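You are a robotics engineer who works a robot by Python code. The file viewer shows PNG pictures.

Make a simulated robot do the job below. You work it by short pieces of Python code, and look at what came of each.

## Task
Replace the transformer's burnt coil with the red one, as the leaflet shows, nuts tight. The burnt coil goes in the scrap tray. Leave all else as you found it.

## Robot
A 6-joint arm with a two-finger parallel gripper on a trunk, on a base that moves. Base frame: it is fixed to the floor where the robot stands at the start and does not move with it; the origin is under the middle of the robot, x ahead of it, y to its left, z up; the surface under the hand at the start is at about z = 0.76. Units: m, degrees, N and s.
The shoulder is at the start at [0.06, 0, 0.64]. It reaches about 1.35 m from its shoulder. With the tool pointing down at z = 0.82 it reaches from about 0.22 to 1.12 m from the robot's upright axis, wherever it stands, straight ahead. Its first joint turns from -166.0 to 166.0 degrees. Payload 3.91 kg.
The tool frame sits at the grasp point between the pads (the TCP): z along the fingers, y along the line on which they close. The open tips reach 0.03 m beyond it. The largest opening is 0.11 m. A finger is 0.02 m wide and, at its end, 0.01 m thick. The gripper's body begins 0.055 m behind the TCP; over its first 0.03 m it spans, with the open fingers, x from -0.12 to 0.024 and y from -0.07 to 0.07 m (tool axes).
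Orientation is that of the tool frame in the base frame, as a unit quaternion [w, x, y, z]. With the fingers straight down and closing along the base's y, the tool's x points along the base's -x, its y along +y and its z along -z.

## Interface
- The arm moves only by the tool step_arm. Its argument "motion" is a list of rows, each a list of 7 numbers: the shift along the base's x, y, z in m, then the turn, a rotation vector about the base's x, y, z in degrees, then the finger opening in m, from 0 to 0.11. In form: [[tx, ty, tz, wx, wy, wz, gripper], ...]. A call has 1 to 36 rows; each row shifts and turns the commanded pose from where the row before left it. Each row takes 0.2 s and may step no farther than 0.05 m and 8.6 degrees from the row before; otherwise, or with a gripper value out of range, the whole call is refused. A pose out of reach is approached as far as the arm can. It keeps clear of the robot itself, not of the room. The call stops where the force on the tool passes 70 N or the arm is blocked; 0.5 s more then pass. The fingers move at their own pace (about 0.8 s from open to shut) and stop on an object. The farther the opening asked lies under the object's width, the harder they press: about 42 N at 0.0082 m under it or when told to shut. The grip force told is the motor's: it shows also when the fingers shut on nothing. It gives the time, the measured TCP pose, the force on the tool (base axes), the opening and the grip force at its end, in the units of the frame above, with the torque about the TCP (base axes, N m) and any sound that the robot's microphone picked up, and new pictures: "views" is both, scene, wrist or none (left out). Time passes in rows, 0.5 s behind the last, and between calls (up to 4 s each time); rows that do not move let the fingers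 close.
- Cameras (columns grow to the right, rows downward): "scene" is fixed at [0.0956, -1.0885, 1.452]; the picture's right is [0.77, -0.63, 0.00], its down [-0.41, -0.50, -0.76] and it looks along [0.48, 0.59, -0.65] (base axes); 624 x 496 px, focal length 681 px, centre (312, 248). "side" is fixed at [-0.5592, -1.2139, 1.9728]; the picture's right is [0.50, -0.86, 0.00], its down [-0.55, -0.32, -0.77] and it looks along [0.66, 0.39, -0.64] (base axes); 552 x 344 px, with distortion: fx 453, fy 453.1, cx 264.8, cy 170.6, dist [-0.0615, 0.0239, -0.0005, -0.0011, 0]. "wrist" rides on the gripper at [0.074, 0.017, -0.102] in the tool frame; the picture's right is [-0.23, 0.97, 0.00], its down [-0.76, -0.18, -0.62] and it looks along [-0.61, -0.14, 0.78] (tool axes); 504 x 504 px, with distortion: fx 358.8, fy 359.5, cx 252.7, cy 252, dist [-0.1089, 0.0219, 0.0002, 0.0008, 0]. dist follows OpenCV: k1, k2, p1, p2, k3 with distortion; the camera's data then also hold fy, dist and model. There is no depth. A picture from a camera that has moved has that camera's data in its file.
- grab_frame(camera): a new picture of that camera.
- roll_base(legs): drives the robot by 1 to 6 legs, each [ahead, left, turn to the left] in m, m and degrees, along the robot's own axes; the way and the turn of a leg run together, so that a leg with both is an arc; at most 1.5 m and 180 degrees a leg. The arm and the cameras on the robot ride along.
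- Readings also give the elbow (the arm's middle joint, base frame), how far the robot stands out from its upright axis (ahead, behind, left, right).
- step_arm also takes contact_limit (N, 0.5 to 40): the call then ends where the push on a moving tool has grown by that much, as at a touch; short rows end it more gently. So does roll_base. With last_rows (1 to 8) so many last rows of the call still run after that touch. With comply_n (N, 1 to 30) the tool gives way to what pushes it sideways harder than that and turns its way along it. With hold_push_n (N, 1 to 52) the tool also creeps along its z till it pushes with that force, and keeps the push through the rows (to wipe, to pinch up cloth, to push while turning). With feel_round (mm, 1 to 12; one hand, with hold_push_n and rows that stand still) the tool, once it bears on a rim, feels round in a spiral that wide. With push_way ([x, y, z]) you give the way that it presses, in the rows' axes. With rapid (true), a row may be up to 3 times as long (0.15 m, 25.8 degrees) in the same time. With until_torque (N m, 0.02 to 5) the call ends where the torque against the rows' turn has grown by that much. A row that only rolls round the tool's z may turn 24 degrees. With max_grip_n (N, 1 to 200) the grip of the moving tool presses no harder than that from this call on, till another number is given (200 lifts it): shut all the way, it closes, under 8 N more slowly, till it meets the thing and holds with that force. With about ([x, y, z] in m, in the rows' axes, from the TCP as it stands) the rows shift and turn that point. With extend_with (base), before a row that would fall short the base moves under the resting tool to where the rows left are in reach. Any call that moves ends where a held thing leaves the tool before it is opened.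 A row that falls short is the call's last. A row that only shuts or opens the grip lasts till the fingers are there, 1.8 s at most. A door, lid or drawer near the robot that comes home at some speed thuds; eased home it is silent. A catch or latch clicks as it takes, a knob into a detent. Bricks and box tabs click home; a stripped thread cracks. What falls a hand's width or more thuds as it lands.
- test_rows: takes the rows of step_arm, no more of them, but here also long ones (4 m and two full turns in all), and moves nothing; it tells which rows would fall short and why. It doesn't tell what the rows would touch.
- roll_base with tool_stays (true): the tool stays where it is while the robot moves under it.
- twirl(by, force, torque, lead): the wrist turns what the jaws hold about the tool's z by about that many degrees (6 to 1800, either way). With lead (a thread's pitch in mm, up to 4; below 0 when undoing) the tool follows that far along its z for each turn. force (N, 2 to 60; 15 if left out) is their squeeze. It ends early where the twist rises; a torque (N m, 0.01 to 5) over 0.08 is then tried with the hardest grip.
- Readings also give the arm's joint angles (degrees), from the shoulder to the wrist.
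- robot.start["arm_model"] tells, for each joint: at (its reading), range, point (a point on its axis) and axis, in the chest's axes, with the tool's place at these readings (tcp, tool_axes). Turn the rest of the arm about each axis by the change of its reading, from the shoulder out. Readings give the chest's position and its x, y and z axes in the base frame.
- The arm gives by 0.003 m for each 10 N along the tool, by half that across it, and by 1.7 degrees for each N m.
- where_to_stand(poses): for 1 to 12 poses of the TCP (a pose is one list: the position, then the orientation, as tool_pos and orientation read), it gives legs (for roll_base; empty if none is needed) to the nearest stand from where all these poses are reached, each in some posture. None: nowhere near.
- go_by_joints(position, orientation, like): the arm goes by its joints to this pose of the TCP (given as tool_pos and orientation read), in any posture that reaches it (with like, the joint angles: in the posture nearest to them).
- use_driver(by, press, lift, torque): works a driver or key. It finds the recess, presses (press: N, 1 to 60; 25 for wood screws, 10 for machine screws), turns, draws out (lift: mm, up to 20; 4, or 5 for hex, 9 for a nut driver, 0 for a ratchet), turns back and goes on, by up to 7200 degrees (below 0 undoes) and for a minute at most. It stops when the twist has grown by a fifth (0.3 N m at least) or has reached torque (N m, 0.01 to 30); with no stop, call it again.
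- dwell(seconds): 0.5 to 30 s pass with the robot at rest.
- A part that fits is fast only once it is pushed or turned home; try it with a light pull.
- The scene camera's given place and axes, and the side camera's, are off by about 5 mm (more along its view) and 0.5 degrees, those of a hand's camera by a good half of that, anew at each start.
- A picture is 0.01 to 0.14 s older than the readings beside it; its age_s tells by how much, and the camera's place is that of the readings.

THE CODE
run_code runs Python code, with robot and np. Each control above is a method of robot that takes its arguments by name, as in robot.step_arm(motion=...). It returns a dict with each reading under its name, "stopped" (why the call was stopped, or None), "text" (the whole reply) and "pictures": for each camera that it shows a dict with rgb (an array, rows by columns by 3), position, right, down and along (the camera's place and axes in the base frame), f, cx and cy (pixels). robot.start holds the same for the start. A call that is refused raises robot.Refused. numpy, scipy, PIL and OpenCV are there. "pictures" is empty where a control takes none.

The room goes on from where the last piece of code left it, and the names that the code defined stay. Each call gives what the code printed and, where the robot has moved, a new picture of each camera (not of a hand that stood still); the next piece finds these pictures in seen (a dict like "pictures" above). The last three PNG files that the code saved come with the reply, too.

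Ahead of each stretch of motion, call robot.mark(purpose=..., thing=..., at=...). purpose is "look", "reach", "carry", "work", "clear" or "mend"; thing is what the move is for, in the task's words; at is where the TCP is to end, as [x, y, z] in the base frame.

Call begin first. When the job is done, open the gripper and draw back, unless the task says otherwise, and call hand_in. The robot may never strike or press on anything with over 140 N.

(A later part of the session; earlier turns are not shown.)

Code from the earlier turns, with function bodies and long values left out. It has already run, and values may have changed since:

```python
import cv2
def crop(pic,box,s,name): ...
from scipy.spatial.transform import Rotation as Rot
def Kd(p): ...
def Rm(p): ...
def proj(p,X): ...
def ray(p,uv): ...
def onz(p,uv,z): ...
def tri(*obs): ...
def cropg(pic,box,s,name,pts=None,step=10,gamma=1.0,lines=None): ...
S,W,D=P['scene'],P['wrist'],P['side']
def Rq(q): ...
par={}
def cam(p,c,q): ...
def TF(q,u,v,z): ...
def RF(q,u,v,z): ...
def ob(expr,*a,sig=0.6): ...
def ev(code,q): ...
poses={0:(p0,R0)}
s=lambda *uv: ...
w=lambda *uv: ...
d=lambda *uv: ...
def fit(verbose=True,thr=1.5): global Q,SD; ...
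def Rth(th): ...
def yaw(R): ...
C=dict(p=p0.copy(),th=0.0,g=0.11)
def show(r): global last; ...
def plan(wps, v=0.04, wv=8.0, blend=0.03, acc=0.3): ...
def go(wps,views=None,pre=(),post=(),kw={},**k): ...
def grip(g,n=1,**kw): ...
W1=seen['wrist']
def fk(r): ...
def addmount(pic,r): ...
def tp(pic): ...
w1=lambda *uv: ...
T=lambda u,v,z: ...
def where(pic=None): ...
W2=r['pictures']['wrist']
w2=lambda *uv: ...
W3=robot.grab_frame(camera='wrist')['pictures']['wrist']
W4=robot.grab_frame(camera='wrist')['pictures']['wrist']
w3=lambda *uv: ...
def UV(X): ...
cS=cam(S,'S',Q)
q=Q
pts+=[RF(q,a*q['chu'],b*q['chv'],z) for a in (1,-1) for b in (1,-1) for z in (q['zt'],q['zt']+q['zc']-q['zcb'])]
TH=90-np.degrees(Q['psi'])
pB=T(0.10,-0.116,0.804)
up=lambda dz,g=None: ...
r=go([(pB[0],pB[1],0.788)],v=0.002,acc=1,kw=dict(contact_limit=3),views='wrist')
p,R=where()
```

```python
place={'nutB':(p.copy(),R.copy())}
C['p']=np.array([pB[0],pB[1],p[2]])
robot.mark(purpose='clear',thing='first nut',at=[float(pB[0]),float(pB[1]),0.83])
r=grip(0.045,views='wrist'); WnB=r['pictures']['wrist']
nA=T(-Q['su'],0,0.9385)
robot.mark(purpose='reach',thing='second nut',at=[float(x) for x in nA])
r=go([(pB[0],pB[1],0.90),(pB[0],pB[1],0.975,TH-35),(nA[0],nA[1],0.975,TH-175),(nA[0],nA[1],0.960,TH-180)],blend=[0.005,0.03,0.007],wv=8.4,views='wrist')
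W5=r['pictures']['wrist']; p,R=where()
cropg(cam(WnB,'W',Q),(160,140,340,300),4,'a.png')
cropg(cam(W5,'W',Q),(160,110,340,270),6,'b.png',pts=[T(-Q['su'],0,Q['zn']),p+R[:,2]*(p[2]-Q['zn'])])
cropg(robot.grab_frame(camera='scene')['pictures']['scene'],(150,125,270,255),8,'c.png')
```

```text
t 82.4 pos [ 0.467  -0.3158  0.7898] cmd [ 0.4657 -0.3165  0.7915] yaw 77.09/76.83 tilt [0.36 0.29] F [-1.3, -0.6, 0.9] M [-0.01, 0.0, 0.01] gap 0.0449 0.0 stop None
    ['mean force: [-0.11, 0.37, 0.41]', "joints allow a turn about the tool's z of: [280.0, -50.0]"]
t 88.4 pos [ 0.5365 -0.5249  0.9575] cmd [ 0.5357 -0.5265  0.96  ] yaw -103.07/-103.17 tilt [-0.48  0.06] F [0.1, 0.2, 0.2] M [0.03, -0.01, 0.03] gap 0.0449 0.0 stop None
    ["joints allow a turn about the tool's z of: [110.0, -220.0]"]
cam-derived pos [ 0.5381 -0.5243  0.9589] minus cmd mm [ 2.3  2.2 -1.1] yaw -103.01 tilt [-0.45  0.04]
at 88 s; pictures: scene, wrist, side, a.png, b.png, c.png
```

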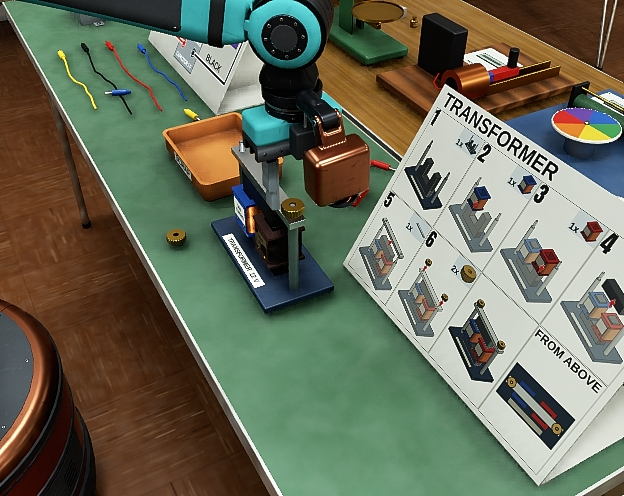

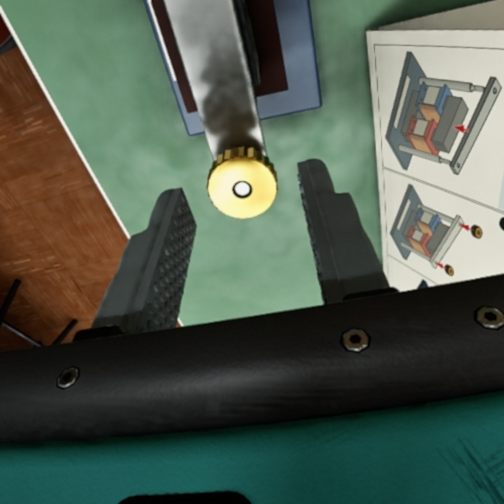

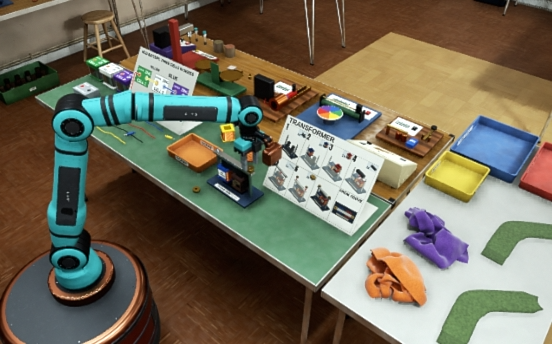

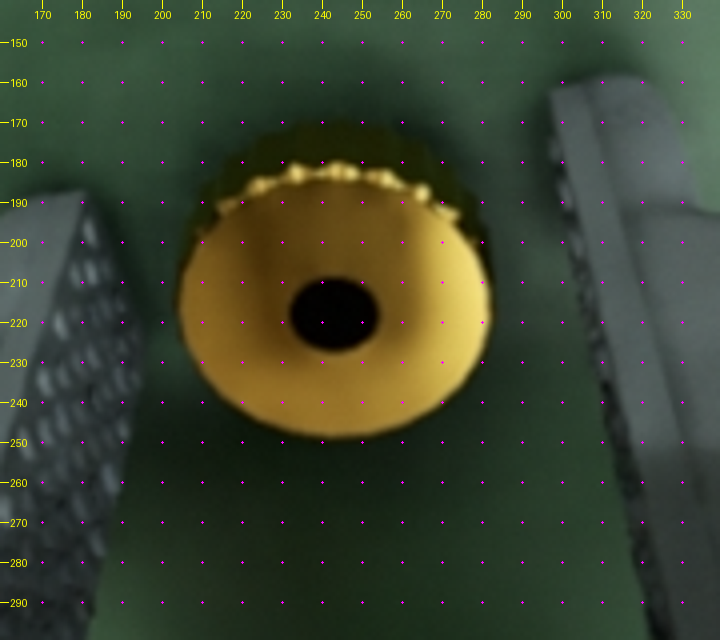

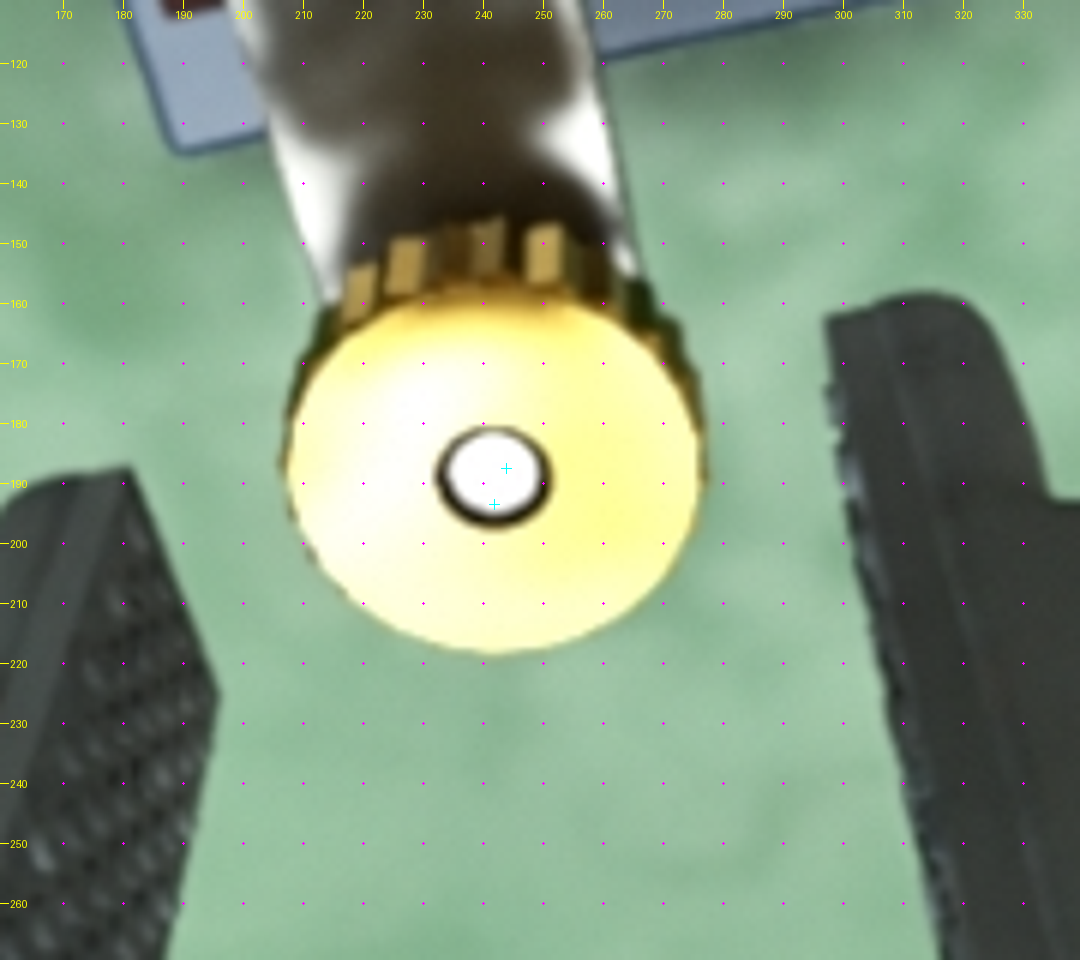

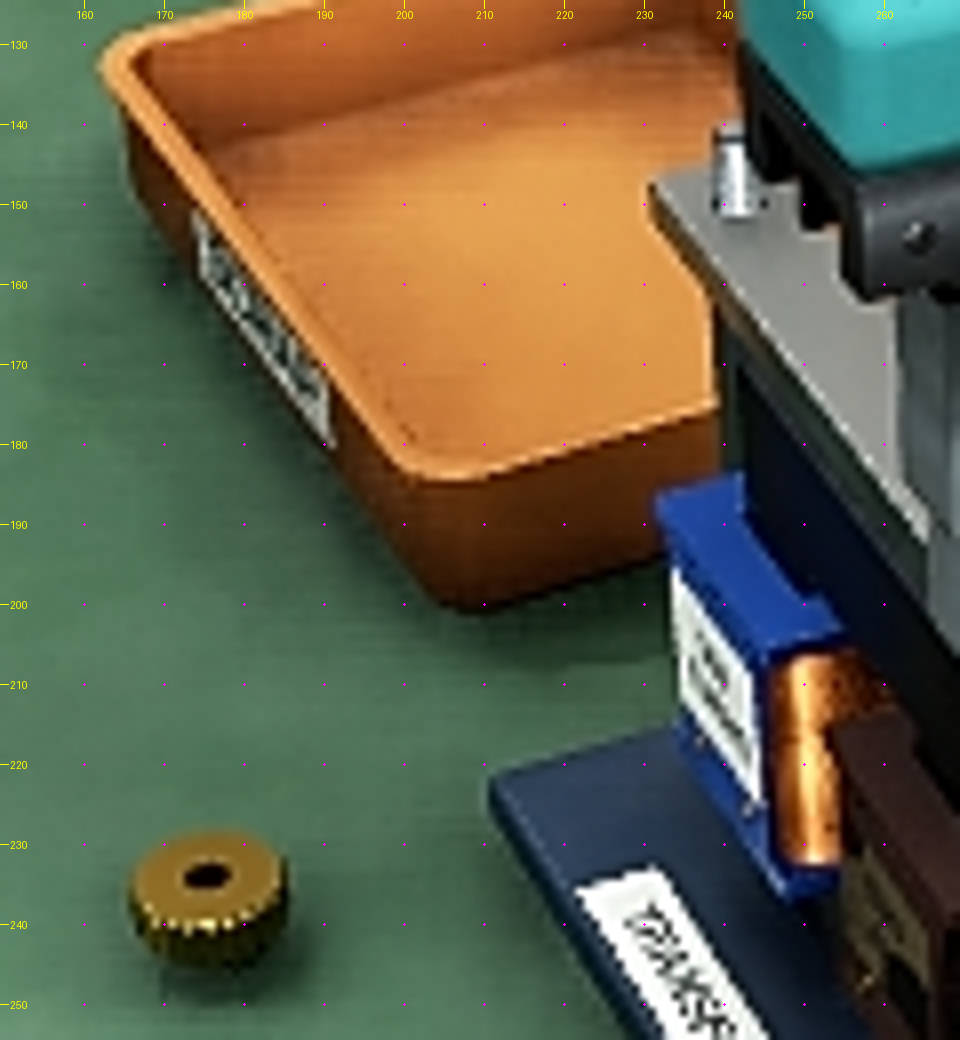

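```python
def shift(a,b,box):
    g=lambda p:cv2.GaussianBlur(cv2.cvtColor(p['rgb'],cv2.COLOR_RGB2GRAY).astype(np.float32),(0,0),0.8)[box[1]:box[3],box[0]:box[2]]
    M=np.eye(2,3,dtype=np.float32)
    cc,M=cv2.findTransformECC(g(a),g(b),M,cv2.MOTION_TRANSLATION,(3,100,1e-6))
    return round(cc,3),M[:,2].round(2)
def moved(pic=None):
    pic=pic or robot.grab_frame(camera='scene')['pictures']['scene']
    for b in [(215,228,240,252),(245,272,270,294),(255,298,280,320),(320,275,340,295)]: print(b,shift(S,pic,b))
moved(seen['scene'])
print(shift(S,seen['scene'],(284,198,302,216)))
cropg(W5,(370,30,504,290),5,'a.png',step=50)
q=Q
pts=[T(-q['bl'],q['bw'],q['zb']),T(-q['bl'],-q['bw'],q['zb']),T(-q['cu']-q['chu'],q['chv'],q['zc']),T(-q['cu']-q['chu'],-q['chv'],q['zc']),T(-q['ll'],q['lv0'],q['zb']),T(-q['yl'],q['yw'],q['zy'])]
cropg(cam(W5,'W',Q),(130,0,340,160),5,'b.png',pts=pts,gamma=.6)
```

```text
(215, 228, 240, 252) (0.999, array([-0.01, -0.07], dtype=float32))
(245, 272, 270, 294) (1.0, array([ 0.02, -0.01], dtype=float32))
(255, 298, 280, 320) (0.966, array([0.2 , 0.12], dtype=float32))
(320, 275, 340, 295) (0.997, array([0.09, 0.01], dtype=float32))
Traceback (most recent call last):
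  File "code15", line 11, in <module>
    print(shift(S,seen['scene'],(284,198,302,216)))
          ~~~~~^^^^^^^^^^^^^^^^^^^^^^^^^^^^^^^^^^^
  File "code15", line 5, in shift
    cc,M=cv2.findTransformECC(g(a),g(b),M,cv2.MOTION_TRANSLATION,(3,100,1e-6))
         ~~~~~~~~~~~~~~~~~~~~^^^^^^^^^^^^^^^^^^^^^^^^^^^^^^^^^^^^^^^^^^^^^^^^^
cv2.error: OpenCV(4.12.0) /io/opencv/modules/video/src/ecc.cpp:589: error: (-7:Iterations do not converge) The algorithm stopped before its convergence. The correlation is going to be minimized. Images may be uncorrelated or non-overlapped in function 'findTransformECC'
at 88 s; pictures: none, as the robot has not moved
```

```python
def wr(): return robot.grab_frame(camera='wrist')['pictures']['wrist']
def sc(): return robot.grab_frame(camera='scene')['pictures']['scene']
W5b=wr(); print(W5['age_s'],W5b['age_s']); p,R=where(W5b); print(shift(W5,W5b,(200,140,290,225)))
cropg(W5b,(370,30,504,290),5,'a.png',step=50)
q=Q
pts=[T(-q['bl'],q['bw'],q['zb']),T(-q['bl'],-q['bw'],q['zb']),T(-q['cu']-q['chu'],q['chv'],q['zc']),T(-q['cu']-q['chu'],-q['chv'],q['zc']),T(-q['ll'],q['lv0'],q['zb']),T(-q['yl'],q['yw'],q['zy']),T(-Q['su'],0,Q['zn']),p+R[:,2]*(p[2]-Q['zn'])]
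cropg(cam(W5b,'W',Q),(130,0,340,230),5,'b.png',pts=pts,gamma=.6)
```

```text
0.028 0.028
cam-derived pos [ 0.5381 -0.5243  0.9589] minus cmd mm [ 2.3  2.2 -1.1] yaw -103.01 tilt [-0.45  0.04]
(0.998, array([ 0.01, -0.03], dtype=float32))
at 88 s; pictures: a.png, b.png
```

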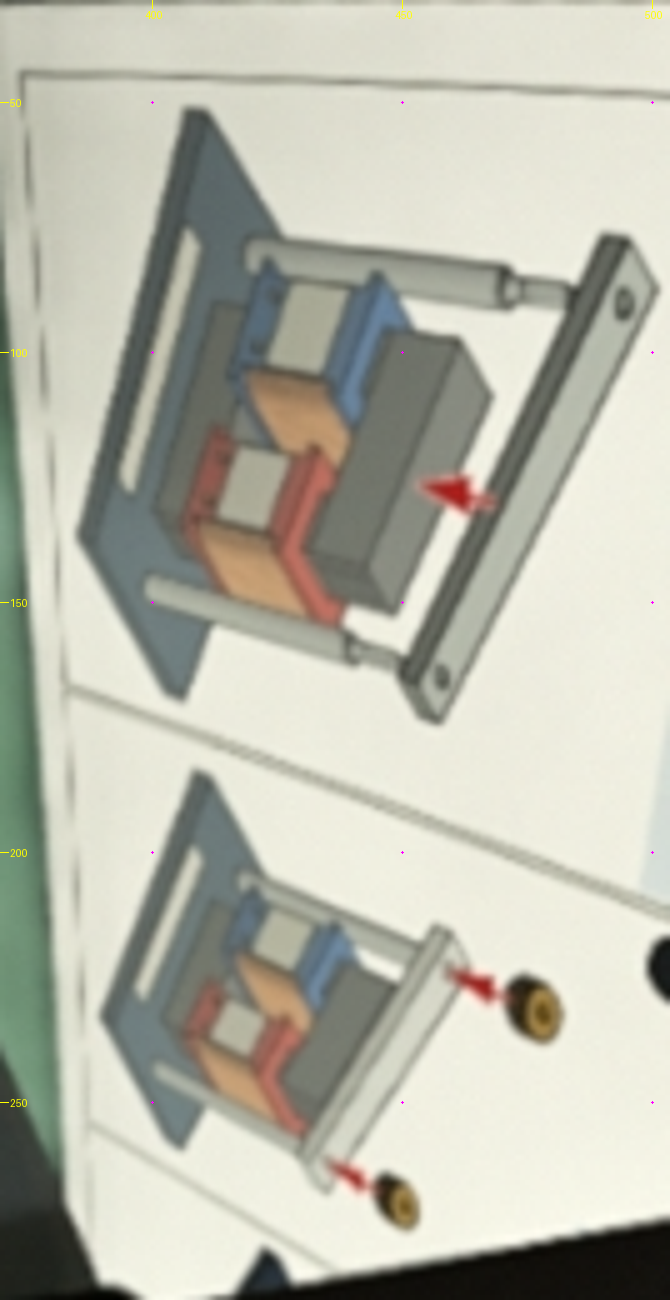

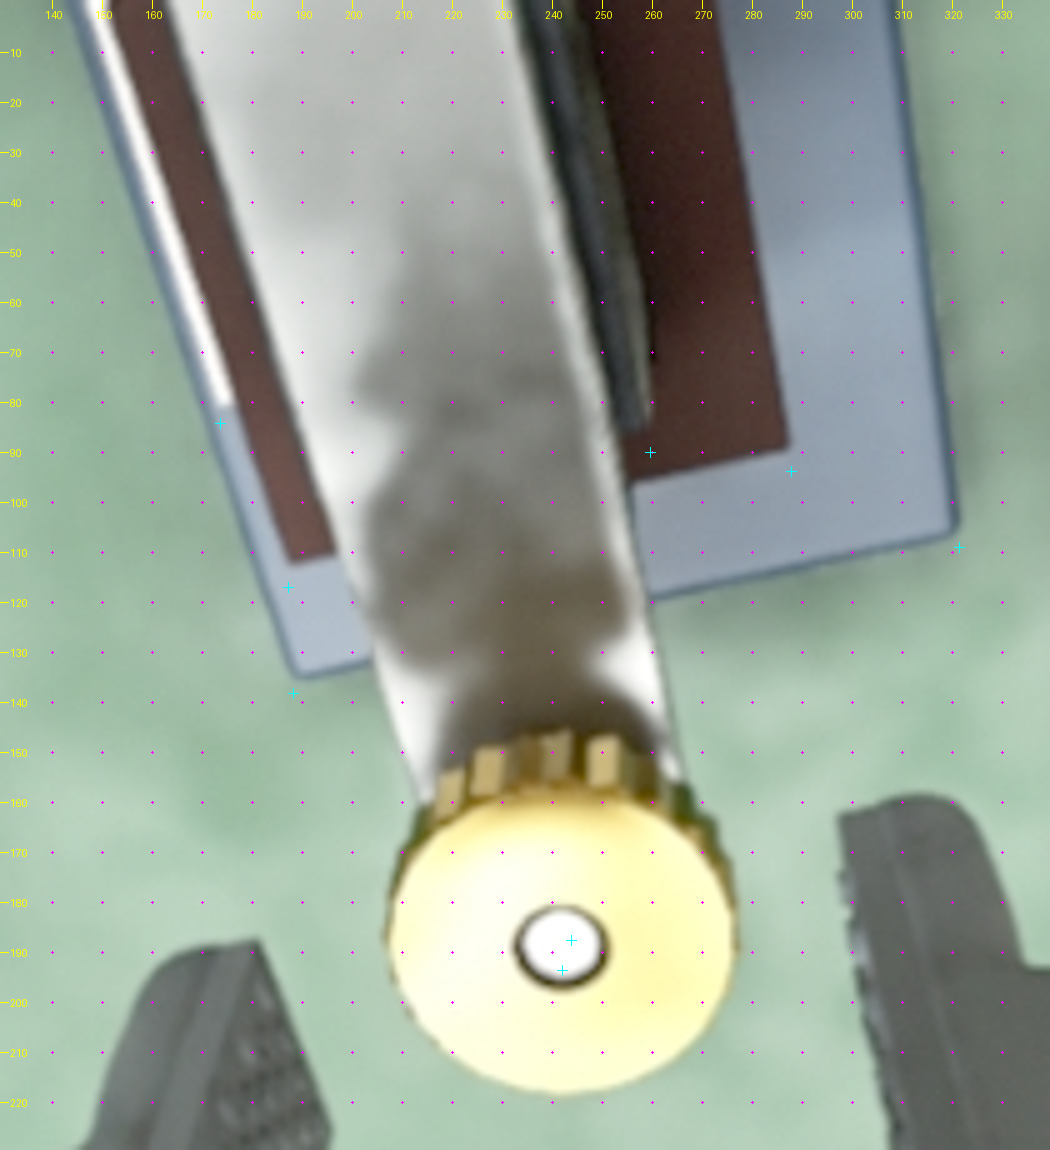

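```python
pid={}
def reg(pic,k):
    pid[id(pic)]=k; pics[k]=pic; poses[k]=tp(pic)
    for i in range(3): par[f'e{k}t{i}']=(0,0.0007); par[f'e{k}r{i}']=(0,np.radians(0.1))
pics={}
cam0=cam
def cam(p,c,q):
    k=pid.get(id(p))
    if k is not None and f'e{k}t0' in q:
        t=np.array([q[f'e{k}t{i}'] for i in range(3)]); dR=Rot.from_rotvec([q[f'e{k}r{i}'] for i in range(3)]).as_matrix()
        o=dict(p); c0=poses[k][0]; o['position']=c0+t+dR@(p['position']-c0); o['right'],o['down'],o['along']=Rm(p)@dR.T; p=o
    return cam0(p,c,q)
def tpose(k,q=None):
    q=q or Q
    t=np.array([q[f'e{k}t{i}'] for i in range(3)]); dR=Rot.from_rotvec([q[f'e{k}r{i}'] for i in range(3)]).as_matrix()
    return poses[k][0]+t,dR@poses[k][1]
def ev(code,q):
    def Tool(k,x,y,z):
        a,b=tpose(k,q); return a+b@np.array([x,y,z])
    env=dict(T=lambda u,v,z:TF(q,u,v,z),Rd=lambda u,v,z:RF(q,u,v,z),np=np,Tool=Tool)
    return np.array(eval(code,env,q),float)
def proj(p,X):
    X=np.atleast_2d(np.array(X,float))
    if '_R' not in p or p['_Rk'] is not p['right']: p['_R']=Rm(p); p['_Rk']=p['right']
    c=(X-p['position'])@p['_R'].T; x=c[:,0]/c[:,2]; y=c[:,1]/c[:,2]
    if 'dist' in p:
        k1,k2,p1_,p2_,k3=p['dist']; r2=x*x+y*y; f=1+k1*r2+k2*r2*r2+k3*r2**3
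        x,y=x*f+2*p1_*x*y+p2_*(r2+2*x*x),y*f+p1_*(r2+2*y*y)+2*p2_*x*y
    return np.stack([p['f']*x+p['cx'],p.get('fy',p['f'])*y+p['cy']],1)
for k,pic in {0:W,1:W1,2:W2,3:W3,5:W5}.items(): reg(pic,k)
w5=lambda *uv:(W5,'W',uv)
ob('T(-su,0,zn)',w5(241.8,189.1),sig=.4); ob('T(-su,0,zs)',w5(241.8,188.2),sig=.4)
ob('T(-bl,bw,zb)',w5(321.5,106.3)); ob('T(-bl,-bw,zb)',w5(188,136.3)); ob('T(-cu-chu,chv,zc)',w5(288,89.3)); ob('T(-cu-chu,-chv,zc)',w5(187.5,112.7)); ob('T(-ll,lv0,zb)',w5(173.2,81.3)); ob('T(-yl,yw,zy)',w5(259.5,85),sig=1)
fit()
c=cam(W5,'W',Q); p,R=tpose(5)
n=T(-Q['su'],0,Q['zn']); print(n,p,R.T@(n-p))
d3=n+[0,0,0.0155]-p; d3[:2]-=R[:2,2]*0.022; print(d3)
print('B grasp true z',tpose(3)[0],tpose(2)[0])
r=go([(*(C['p']+d3),None,0.037)],v=0.015,views='wrist'); W6=r['pictures']['wrist']; p,R=where()
cropg(cam(W6,'W',Q),(160,140,340,300),6,'a.png',pts=[p+R[:,2]*0.0155])
```

```text
cost 39.16241162190838 115
St0=0.0024±0.0028; Sr0=-0.0056±0.0028; St1=0.0014±0.0028; Sr1=-0.0074±0.0027; St2=0.0099±0.0044; Sr2=0.0001±0.0026; Dt0=0.0010±0.0055; Dr0=-0.0045±0.0033; Dt1=-0.0030±0.0056; Dr1=-0.0059±0.0031; Dt2=0.0036±0.0080; Dr2=0.0037±0.0058; Wt0=0.0031±0.0004; Wr0=0.0001±0.0018; Wt1=-0.0001±0.0006; Wr1=-0.0046±0.0019; Wt2=0.0054±0.0010; Wr2=0.0019±0.0020; cx=0.5561±0.0004; cy=-0.4397±0.0004; psi=0.2312±0.0026; zt=0.7617±0.0017; bl=0.1080±0.0004; bw=0.0539±0.0003; zb=0.7760±0.0013; su=0.0877±0.0004; zn=0.9222±0.0010; barl=0.1035±0.0004; barw=0.0119±0.0001; zbar=0.9053±0.0010; cu=0.0401±0.0002; chu=0.0281±0.0002; chv=0.0277±0.0002; zc=0.8605±0.0011; zcb=0.8042±0.0013; ll=0.0653±0.0003; lv0=-0.0512±0.0003; lv1=-0.0346±0.0003; rx=0.7626±0.0012; ry=-0.3887±0.0007; rpsi=-1.9629±0.0068; rh=0.0600±1.0000; yl=0.0544±0.0003; yw=0.0150±0.0002; zy=0.8959±0.0011; zy0=0.8663±0.0016; fw=0.0096±0.0002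; fl=0.0299±0.0007; bt=0.0100±0.0100; g0=0.0004±0.0004; g1=0.0007±0.0003; ox=-0.0000±0.0003; oy=-0.0001±0.0002; zs=0.9215±0.0010; e0t0=0.0002±0.0005; e0r0=0.0003±0.0014; e0t1=0.0004±0.0005; e0r1=-0.0005±0.0014; e0t2=0.0006±0.0005; e0r2=0.0003±0.0013; e1t0=-0.0001±0.0004; e1r0=0.0005±0.0015; e1t1=0.0002±0.0004; e1r1=0.0002±0.0014; e1t2=-0.0000±0.0005; e1r2=0.0006±0.0016; e2t0=0.0003±0.0004; e2r0=-0.0002±0.0015; e2t1=-0.0001±0.0005; e2r1=-0.0005±0.0015; e2t2=-0.0002±0.0006; e2r2=0.0000±0.0017; e3t0=0.0002±0.0005; e3r0=-0.0005±0.0015; e3t1=-0.0002±0.0005; e3r1=-0.0003±0.0014; e3t2=-0.0004±0.0005; e3r2=-0.0003±0.0014; e5t0=-0.0007±0.0005; e5r0=-0.0003±0.0015; e5t1=-0.0003±0.0006; e5r1=0.0003±0.0014; e5t2=0.0001±0.0006; e5r2=0.0000±0.0016
T(-bl,bw,zt) S [333.2 289.7] [0.1025 1.73  ]
[ 0.536  -0.5251  0.9222] [ 0.5374 -0.5246  0.959 ] [-0.0007 -0.001   0.0368]
[-0.0012 -0.0005 -0.0213]
B grasp true z [ 0.5754 -0.3546  0.9387] [ 0.5774 -0.3544  0.9385]
t 89.7 pos [ 0.5363 -0.5271  0.9393] cmd [ 0.5345 -0.5269  0.9387] yaw -103.16/-103.17 tilt [-0.55  0.15] F [0.5, -0.9, -0.3] M [-0.02, 0.0, -0.01] gap 0.0383 0.1 stop None
    ["joints allow a turn about the tool's z of: [110.0, -220.0]"]
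cam-derived pos [ 0.5359 -0.5265  0.9397] minus cmd mm [1.4 0.4 1. ] yaw -103.08 tilt [-0.47  0.12]
at 90 s; pictures: scene, wrist, side, a.png
```

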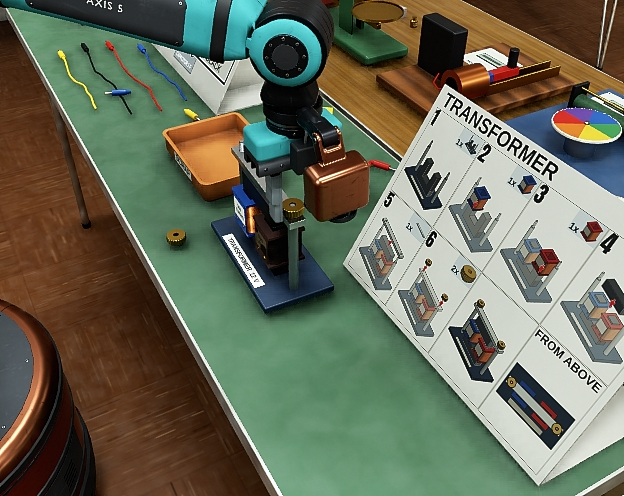

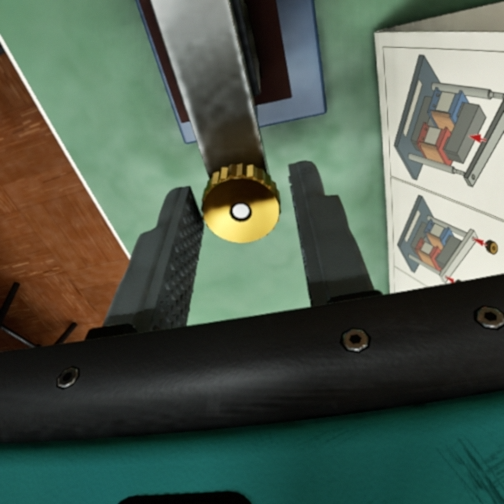

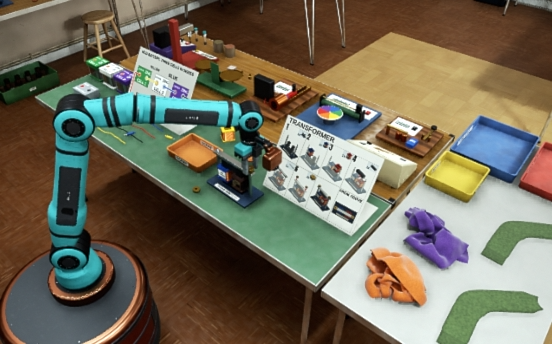

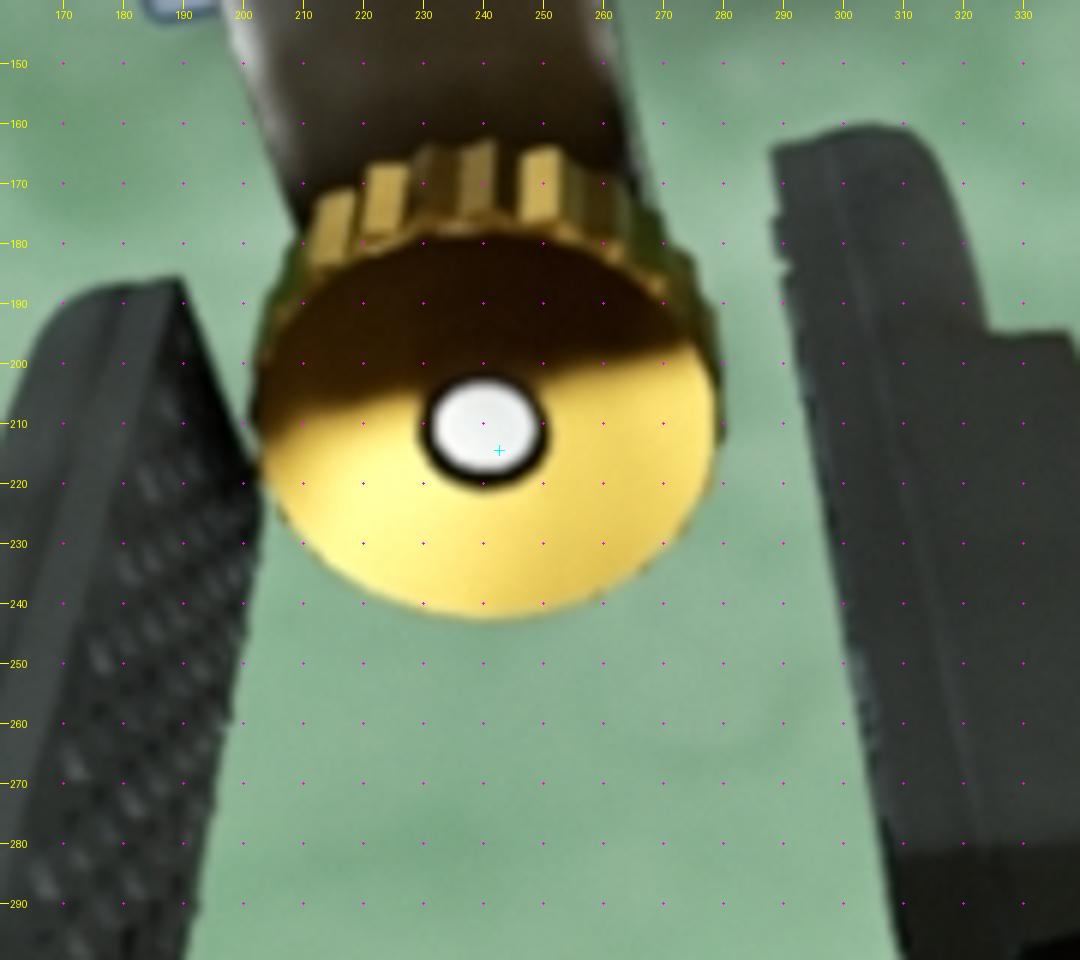

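```python
robot.mark(purpose='work',thing='second nut',at=[0.536,-0.5255,0.948])
r=robot.twirl(by=-1800,force=25,torque=0.8,lead=-1.25); show(r)
W7=wr(); p,R=where(W7)
cropg(cam(W7,'W',Q),(160,140,340,300),6,'a.png',pts=[p+R[:,2]*0.0155]); moved()
```

```text
t 153.2 pos [ 0.5367 -0.5255  0.9442] cmd [ 0.5345 -0.5269  0.9387] yaw 97.06/-103.17 tilt [ 0.26 -0.23] F [-0.2, -0.2, 0.2] M [0.02, 0.02, 0.0] gap 0.0453 0.1 stop None
    ['mean force: [-1.64, 0.29, 0.08]', 'fingers rolled: -1460.0', 'strokes: 9']
cam-derived pos [ 0.5353 -0.526   0.9448] minus cmd mm [0.8 0.9 6.1] yaw 96.93 tilt [ 0.25 -0.3 ]
(215, 228, 240, 252) (0.999, array([-0.02, -0.05], dtype=float32))
(245, 272, 270, 294) (0.999, array([0.01, 0.06], dtype=float32))
(255, 298, 280, 320) (0.992, array([0.1 , 0.01], dtype=float32))
(320, 275, 340, 295) (0.995, array([-0.01,  0.02], dtype=float32))
at 153 s; pictures: scene, wrist, side, a.png
```

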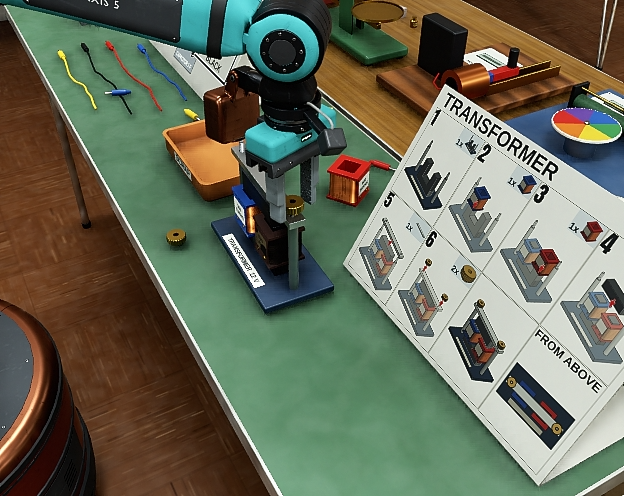

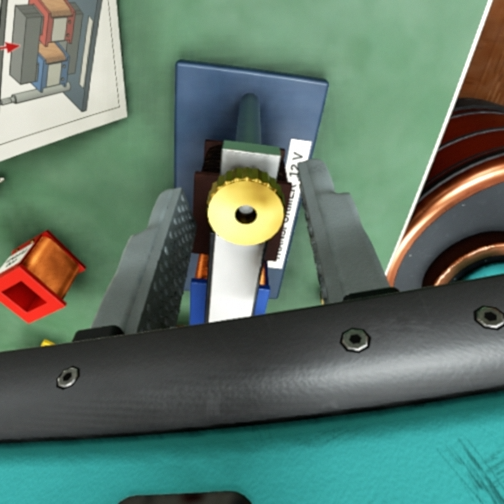

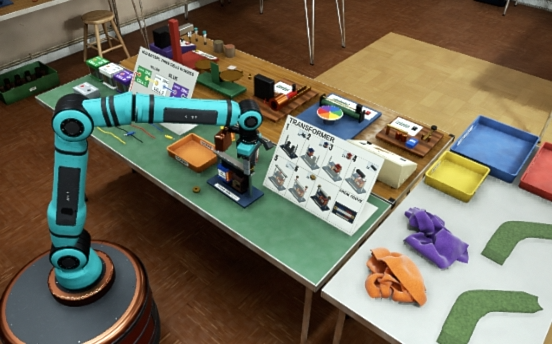

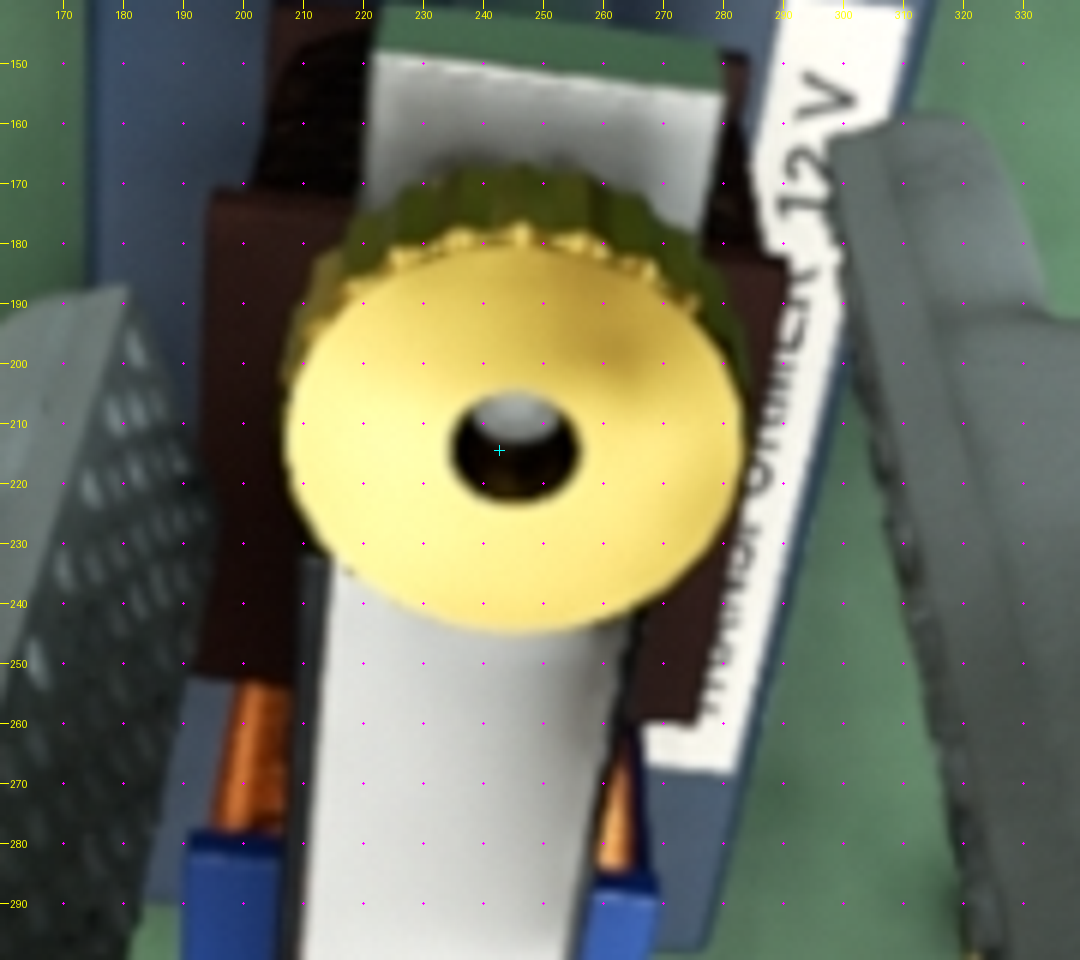

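```python
r=robot.twirl(by=-540,force=20,torque=0.8,lead=-1.5); show(r)
W8=wr(); p,R=where(W8)
cropg(cam(W8,'W',Q),(160,140,340,300),6,'a.png',pts=[p+R[:,2]*0.0155])
```

```text
t 182.1 pos [ 0.5347 -0.5263  0.9496] cmd [ 0.5345 -0.5269  0.9387] yaw 96.89/-103.17 tilt [-0.01  0.16] F [0.2, 0.5, -1.0] M [-0.03, -0.01, 0.0] gap 0.0286 41.6 stop it has come off its thread and is still held
    ['fingers rolled: -360.0', 'strokes: 5', 'stopped: it has come off its thread and is still held']
cam-derived pos [ 0.5355 -0.5246  0.9508] minus cmd mm [ 1.   2.4 12.1] yaw 96.92 tilt [0.12 0.17]
at 182 s; pictures: scene, wrist, side, a.png
```

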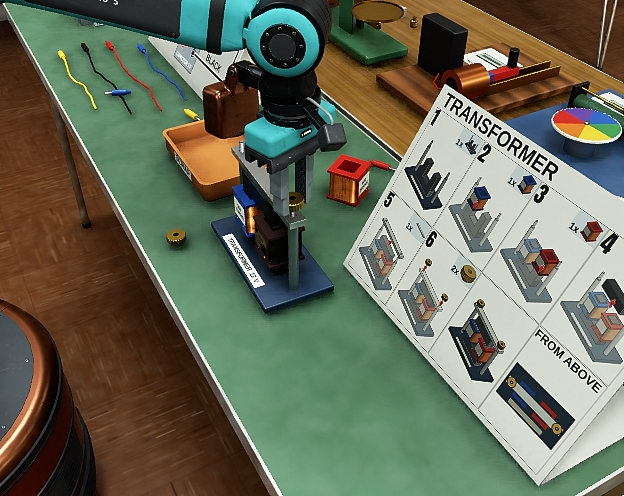

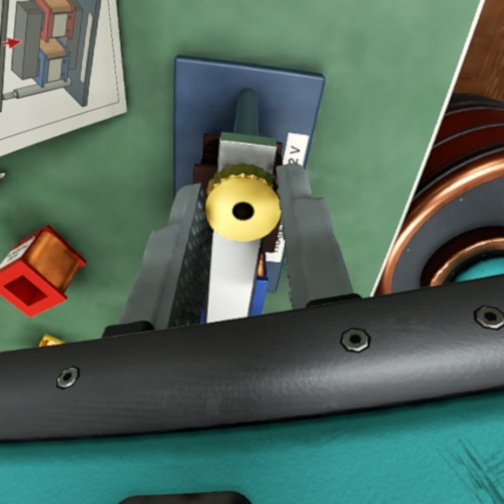

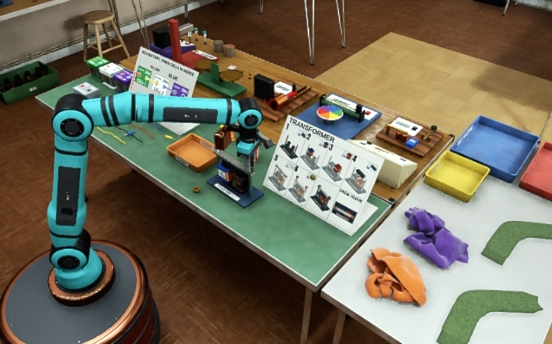

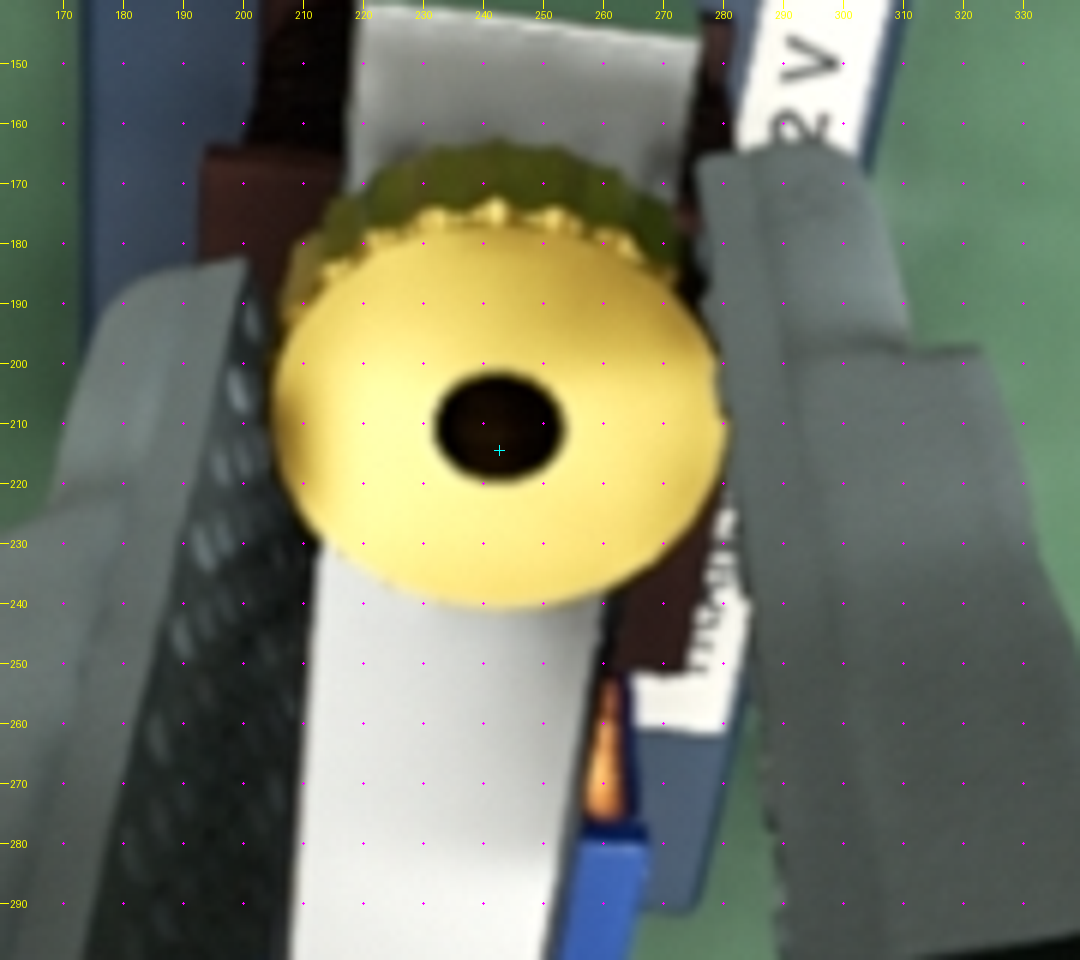

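```python
C.update(p=np.array([0.5352,-0.5256,0.9505]),th=96.85,g=0.021)
pA=T(-0.105,-0.112,0.804)
robot.mark(purpose='carry',thing='second nut',at=[float(pA[0]),float(pA[1]),0.794])
r=go([(C['p'][0],C['p'][1],0.970)],v=0.006,acc=0.5)
assert not r['stopped'] and r['finger_gap']>0.027
r=go([(pA[0],pA[1],0.970,TH),(*pA,)],blend=0.04)
r=go([(pA[0],pA[1],0.788)],v=0.002,acc=1,kw=dict(contact_limit=3),views='wrist'); p,R=where()
assert r['stopped'] and p[2]<0.798
place['nutA']=(p.copy(),R.copy()); C['p']=np.array([pA[0],pA[1],p[2]])
robot.mark(purpose='clear',thing='second nut',at=[float(pA[0]),float(pA[1]),0.83])
r=grip(0.045,views='wrist'); WnA=r['pictures']['wrist']
gb=T(0,0,0.927)
robot.mark(purpose='reach',thing='clamp bar',at=[float(x) for x in gb])
r=go([(pA[0],pA[1],0.965),(gb[0],gb[1],0.965),(gb[0],gb[1],0.948)],blend=[0.04,0.008],views='wrist')
W9=r['pictures']['wrist']; p,R=where()
q=Q
pts=[T(-q['su'],0,q['zs']),T(-q['su'],0,q['zbar']),T(0,0,q['zbar']),p+R[:,2]*(p[2]-q['zbar'])]+[T(-q['barl'],a*q['barw'],q['zbar']) for a in(1,-1)]+[T(0,a*q['barw'],q['zbar']) for a in(1,-1)]+[T(b*q['cu']+c_*q['chu'],a*q['chv'],q['zc']) for a in(1,-1) for b in (1,-1) for c_ in (1,-1)]+[T(q['su'],0,q['zs'])]
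cropg(cam(WnA,'W',Q),(160,140,340,300),4,'a.png')
cropg(cam(W9,'W',Q),(130,0,350,320),4,'b.png',pts=pts,gamma=.7)
```

```text
t 183.6 pos [ 0.535  -0.5229  0.9707] cmd [ 0.5352 -0.5256  0.97  ] yaw 96.89/96.85 tilt [-0.01  0.16] F [-0.3, 0.7, -0.8] M [-0.01, 0.01, 0.0] gap 0.0286 42.3 stop None
    ["joints allow a turn about the tool's z of: [310.0, -20.0]"]
t 185.9 pos [ 0.4221 -0.5153  0.8034] cmd [ 0.423  -0.5162  0.804 ] yaw 77.02/76.83 tilt [0.09 0.07] F [-0.3, 0.2, 0.0] M [-0.01, 0.01, 0.0] gap 0.0286 42.2 stop None
    ["joints allow a turn about the tool's z of: [300.0, -40.0]"]
STOPPED; was to go to [ 0.423  -0.5162  0.788 ]
t 187.9 pos [ 0.4235 -0.5153  0.7942] cmd [ 0.4235 -0.5153  0.7942] yaw 77.02/76.83 tilt [0.09 0.07] F [-0.3, 0.4, 0.3] M [0.01, 0.0, 0.03] gap 0.0286 42.0 stop stopped in row 8: the force on the tool changed by as much as was asked; the commanded pose now lies on the row's line, as far along as the tool got
    ["joints allow a turn about the tool's z of: [300.0, -40.0]", "stopped in row 8: the force on the tool changed by as much as was asked; the commanded pose now lies on the row's line, as far along as the tool got"]
cam-derived pos [ 0.4233 -0.5154  0.7945] minus cmd mm [-0.2 -0.1  0.3] yaw 76.96 tilt [ 0.13 -0.08]
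t 188.4 pos [ 0.4236 -0.5155  0.7937] cmd [ 0.423  -0.5162  0.7945] yaw 77.02/76.83 tilt [0. 0.] F [0.2, -0.6, 0.2] M [-0.01, -0.04, 0.01] gap 0.045 0.1 stop None
    ['mean force: [0.05, 0.22, -0.07]', "joints allow a turn about the tool's z of: [300.0, -40.0]"]
t 191.0 pos [ 0.555  -0.4389  0.9482] cmd [ 0.5561 -0.4397  0.948 ] yaw 76.93/76.83 tilt [0. 0.] F [0.0, 0.0, -0.7] M [-0.02, 0.0, 0.02] gap 0.045 0.1 stop None
    ["joints allow a turn about the tool's z of: [290.0, -50.0]"]
cam-derived pos [ 0.5557 -0.438   0.9495] minus cmd mm [-0.4  1.7  1.5] yaw 76.97 tilt [-0.06  0.02]
at 191 s; pictures: scene, wrist, side, a.png, b.png
```

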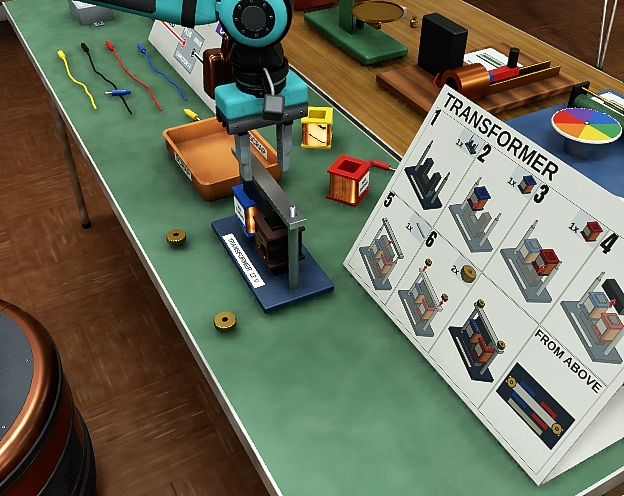

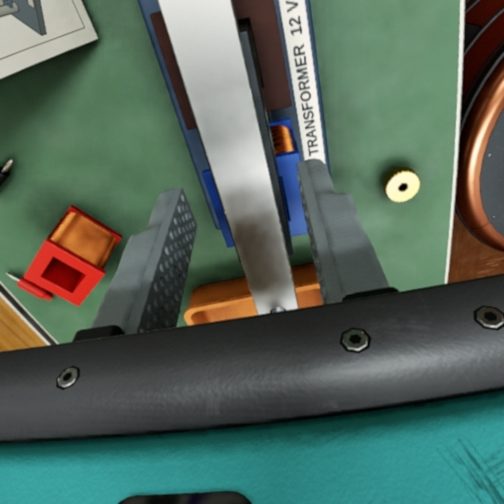

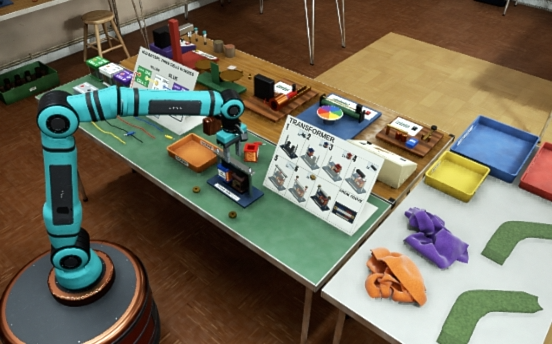

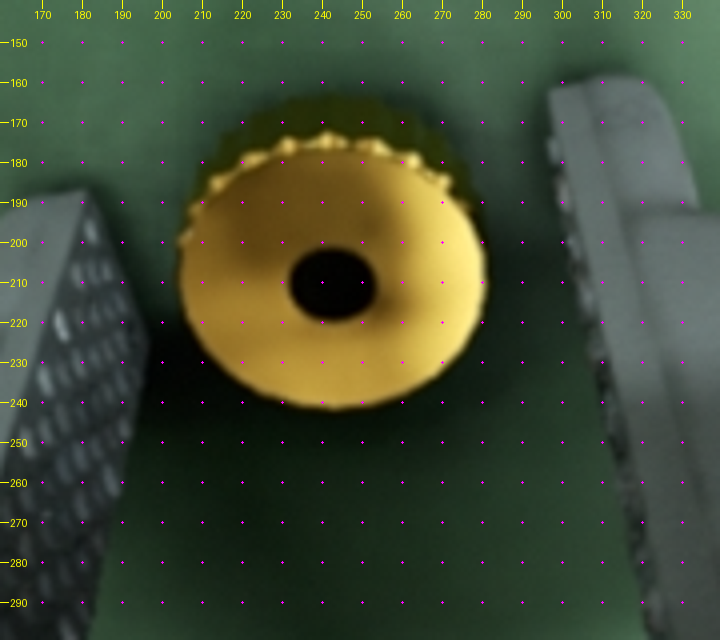

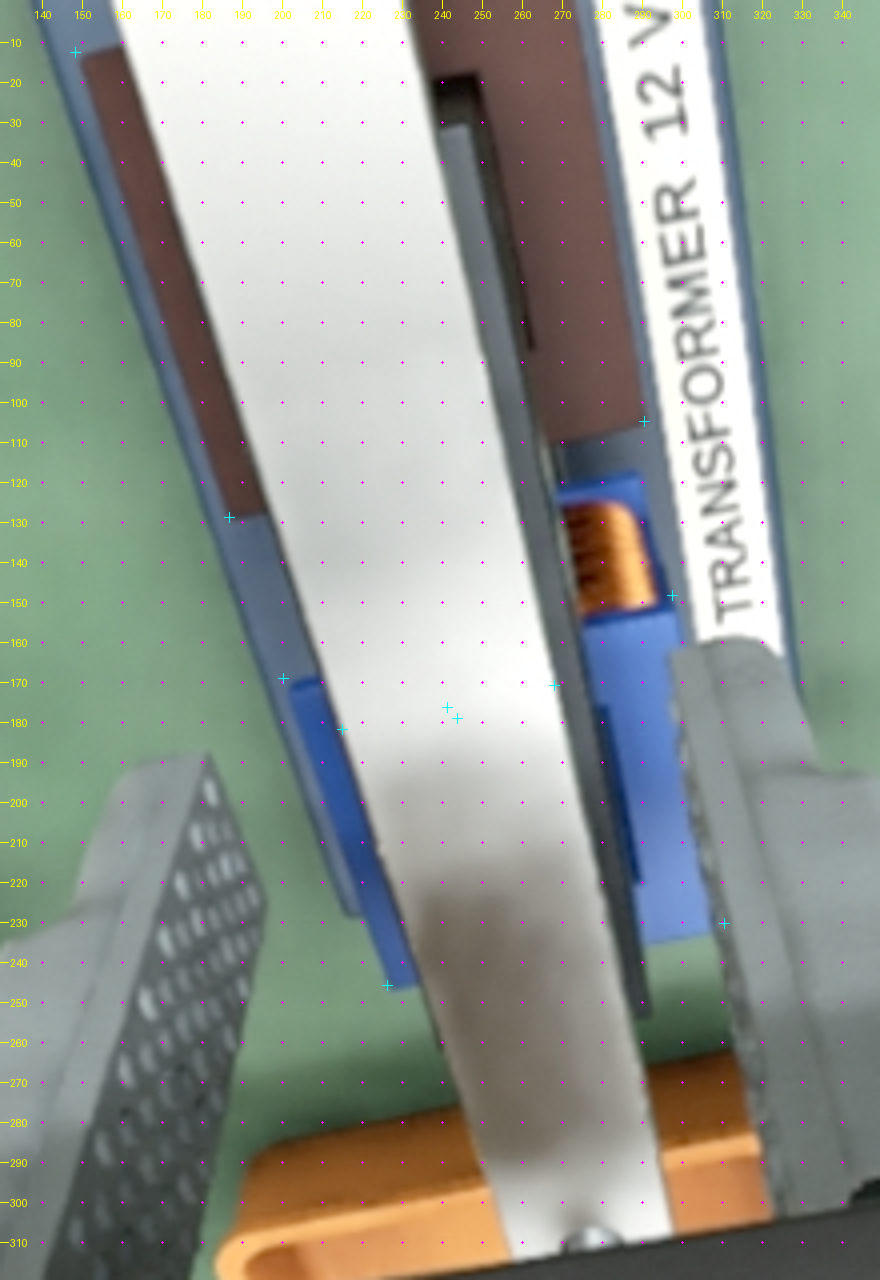

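```python
d3=R@np.array([0.0008,-0.0006,0.022])
r=go([(*(C['p']+d3),None,0.036)],v=0.015)
r=grip(0.013,views='both'); W10=r['pictures']['wrist']; S10=r['pictures']['scene']; p,R=where()
r=robot.dwell(seconds=0.5); show(r)
cropg(cam(W10,'W',Q),(130,0,350,320),4,'b.png',pts=pts,gamma=.7)
cropg(S10,(220,130,320,240),9,'a.png',gamma=.7)
```

```text
t 192.4 pos [ 0.5557 -0.439   0.926 ] cmd [ 0.5564 -0.4406  0.926 ] yaw 76.76/76.83 tilt [-0.14  0.18] F [-0.2, 0.4, 0.5] M [0.01, 0.0, 0.01] gap 0.0374 0.1 stop None
    ["joints allow a turn about the tool's z of: [290.0, -50.0]"]
t 192.9 pos [ 0.5557 -0.4391  0.9271] cmd [ 0.5564 -0.4406  0.926 ] yaw 76.76/76.83 tilt [-0.14  0.18] F [-1.1, 1.0, 4.8] M [-0.01, 0.04, 0.05] gap 0.0232 41.7 stop None
    ['mean force: [-0.74, 1.05, 2.29]', "joints allow a turn about the tool's z of: [290.0, -50.0]"]
cam-derived pos [ 0.5553 -0.4379  0.9269] minus cmd mm [-1.1  2.7  0.9] yaw 76.91 tilt [-0.08  0.16]
t 193.4 pos [ 0.5558 -0.4392  0.9271] cmd [ 0.5564 -0.4406  0.926 ] yaw 76.76/76.83 tilt [-0.14  0.18] F [-1.6, 1.4, 3.3] M [-0.02, 0.04, -0.01] gap 0.0232 41.7 stop None
    ['mean force: [-1.33, 1.35, 4.44]']
at 193 s; pictures: scene, wrist, side, b.png, a.png
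```

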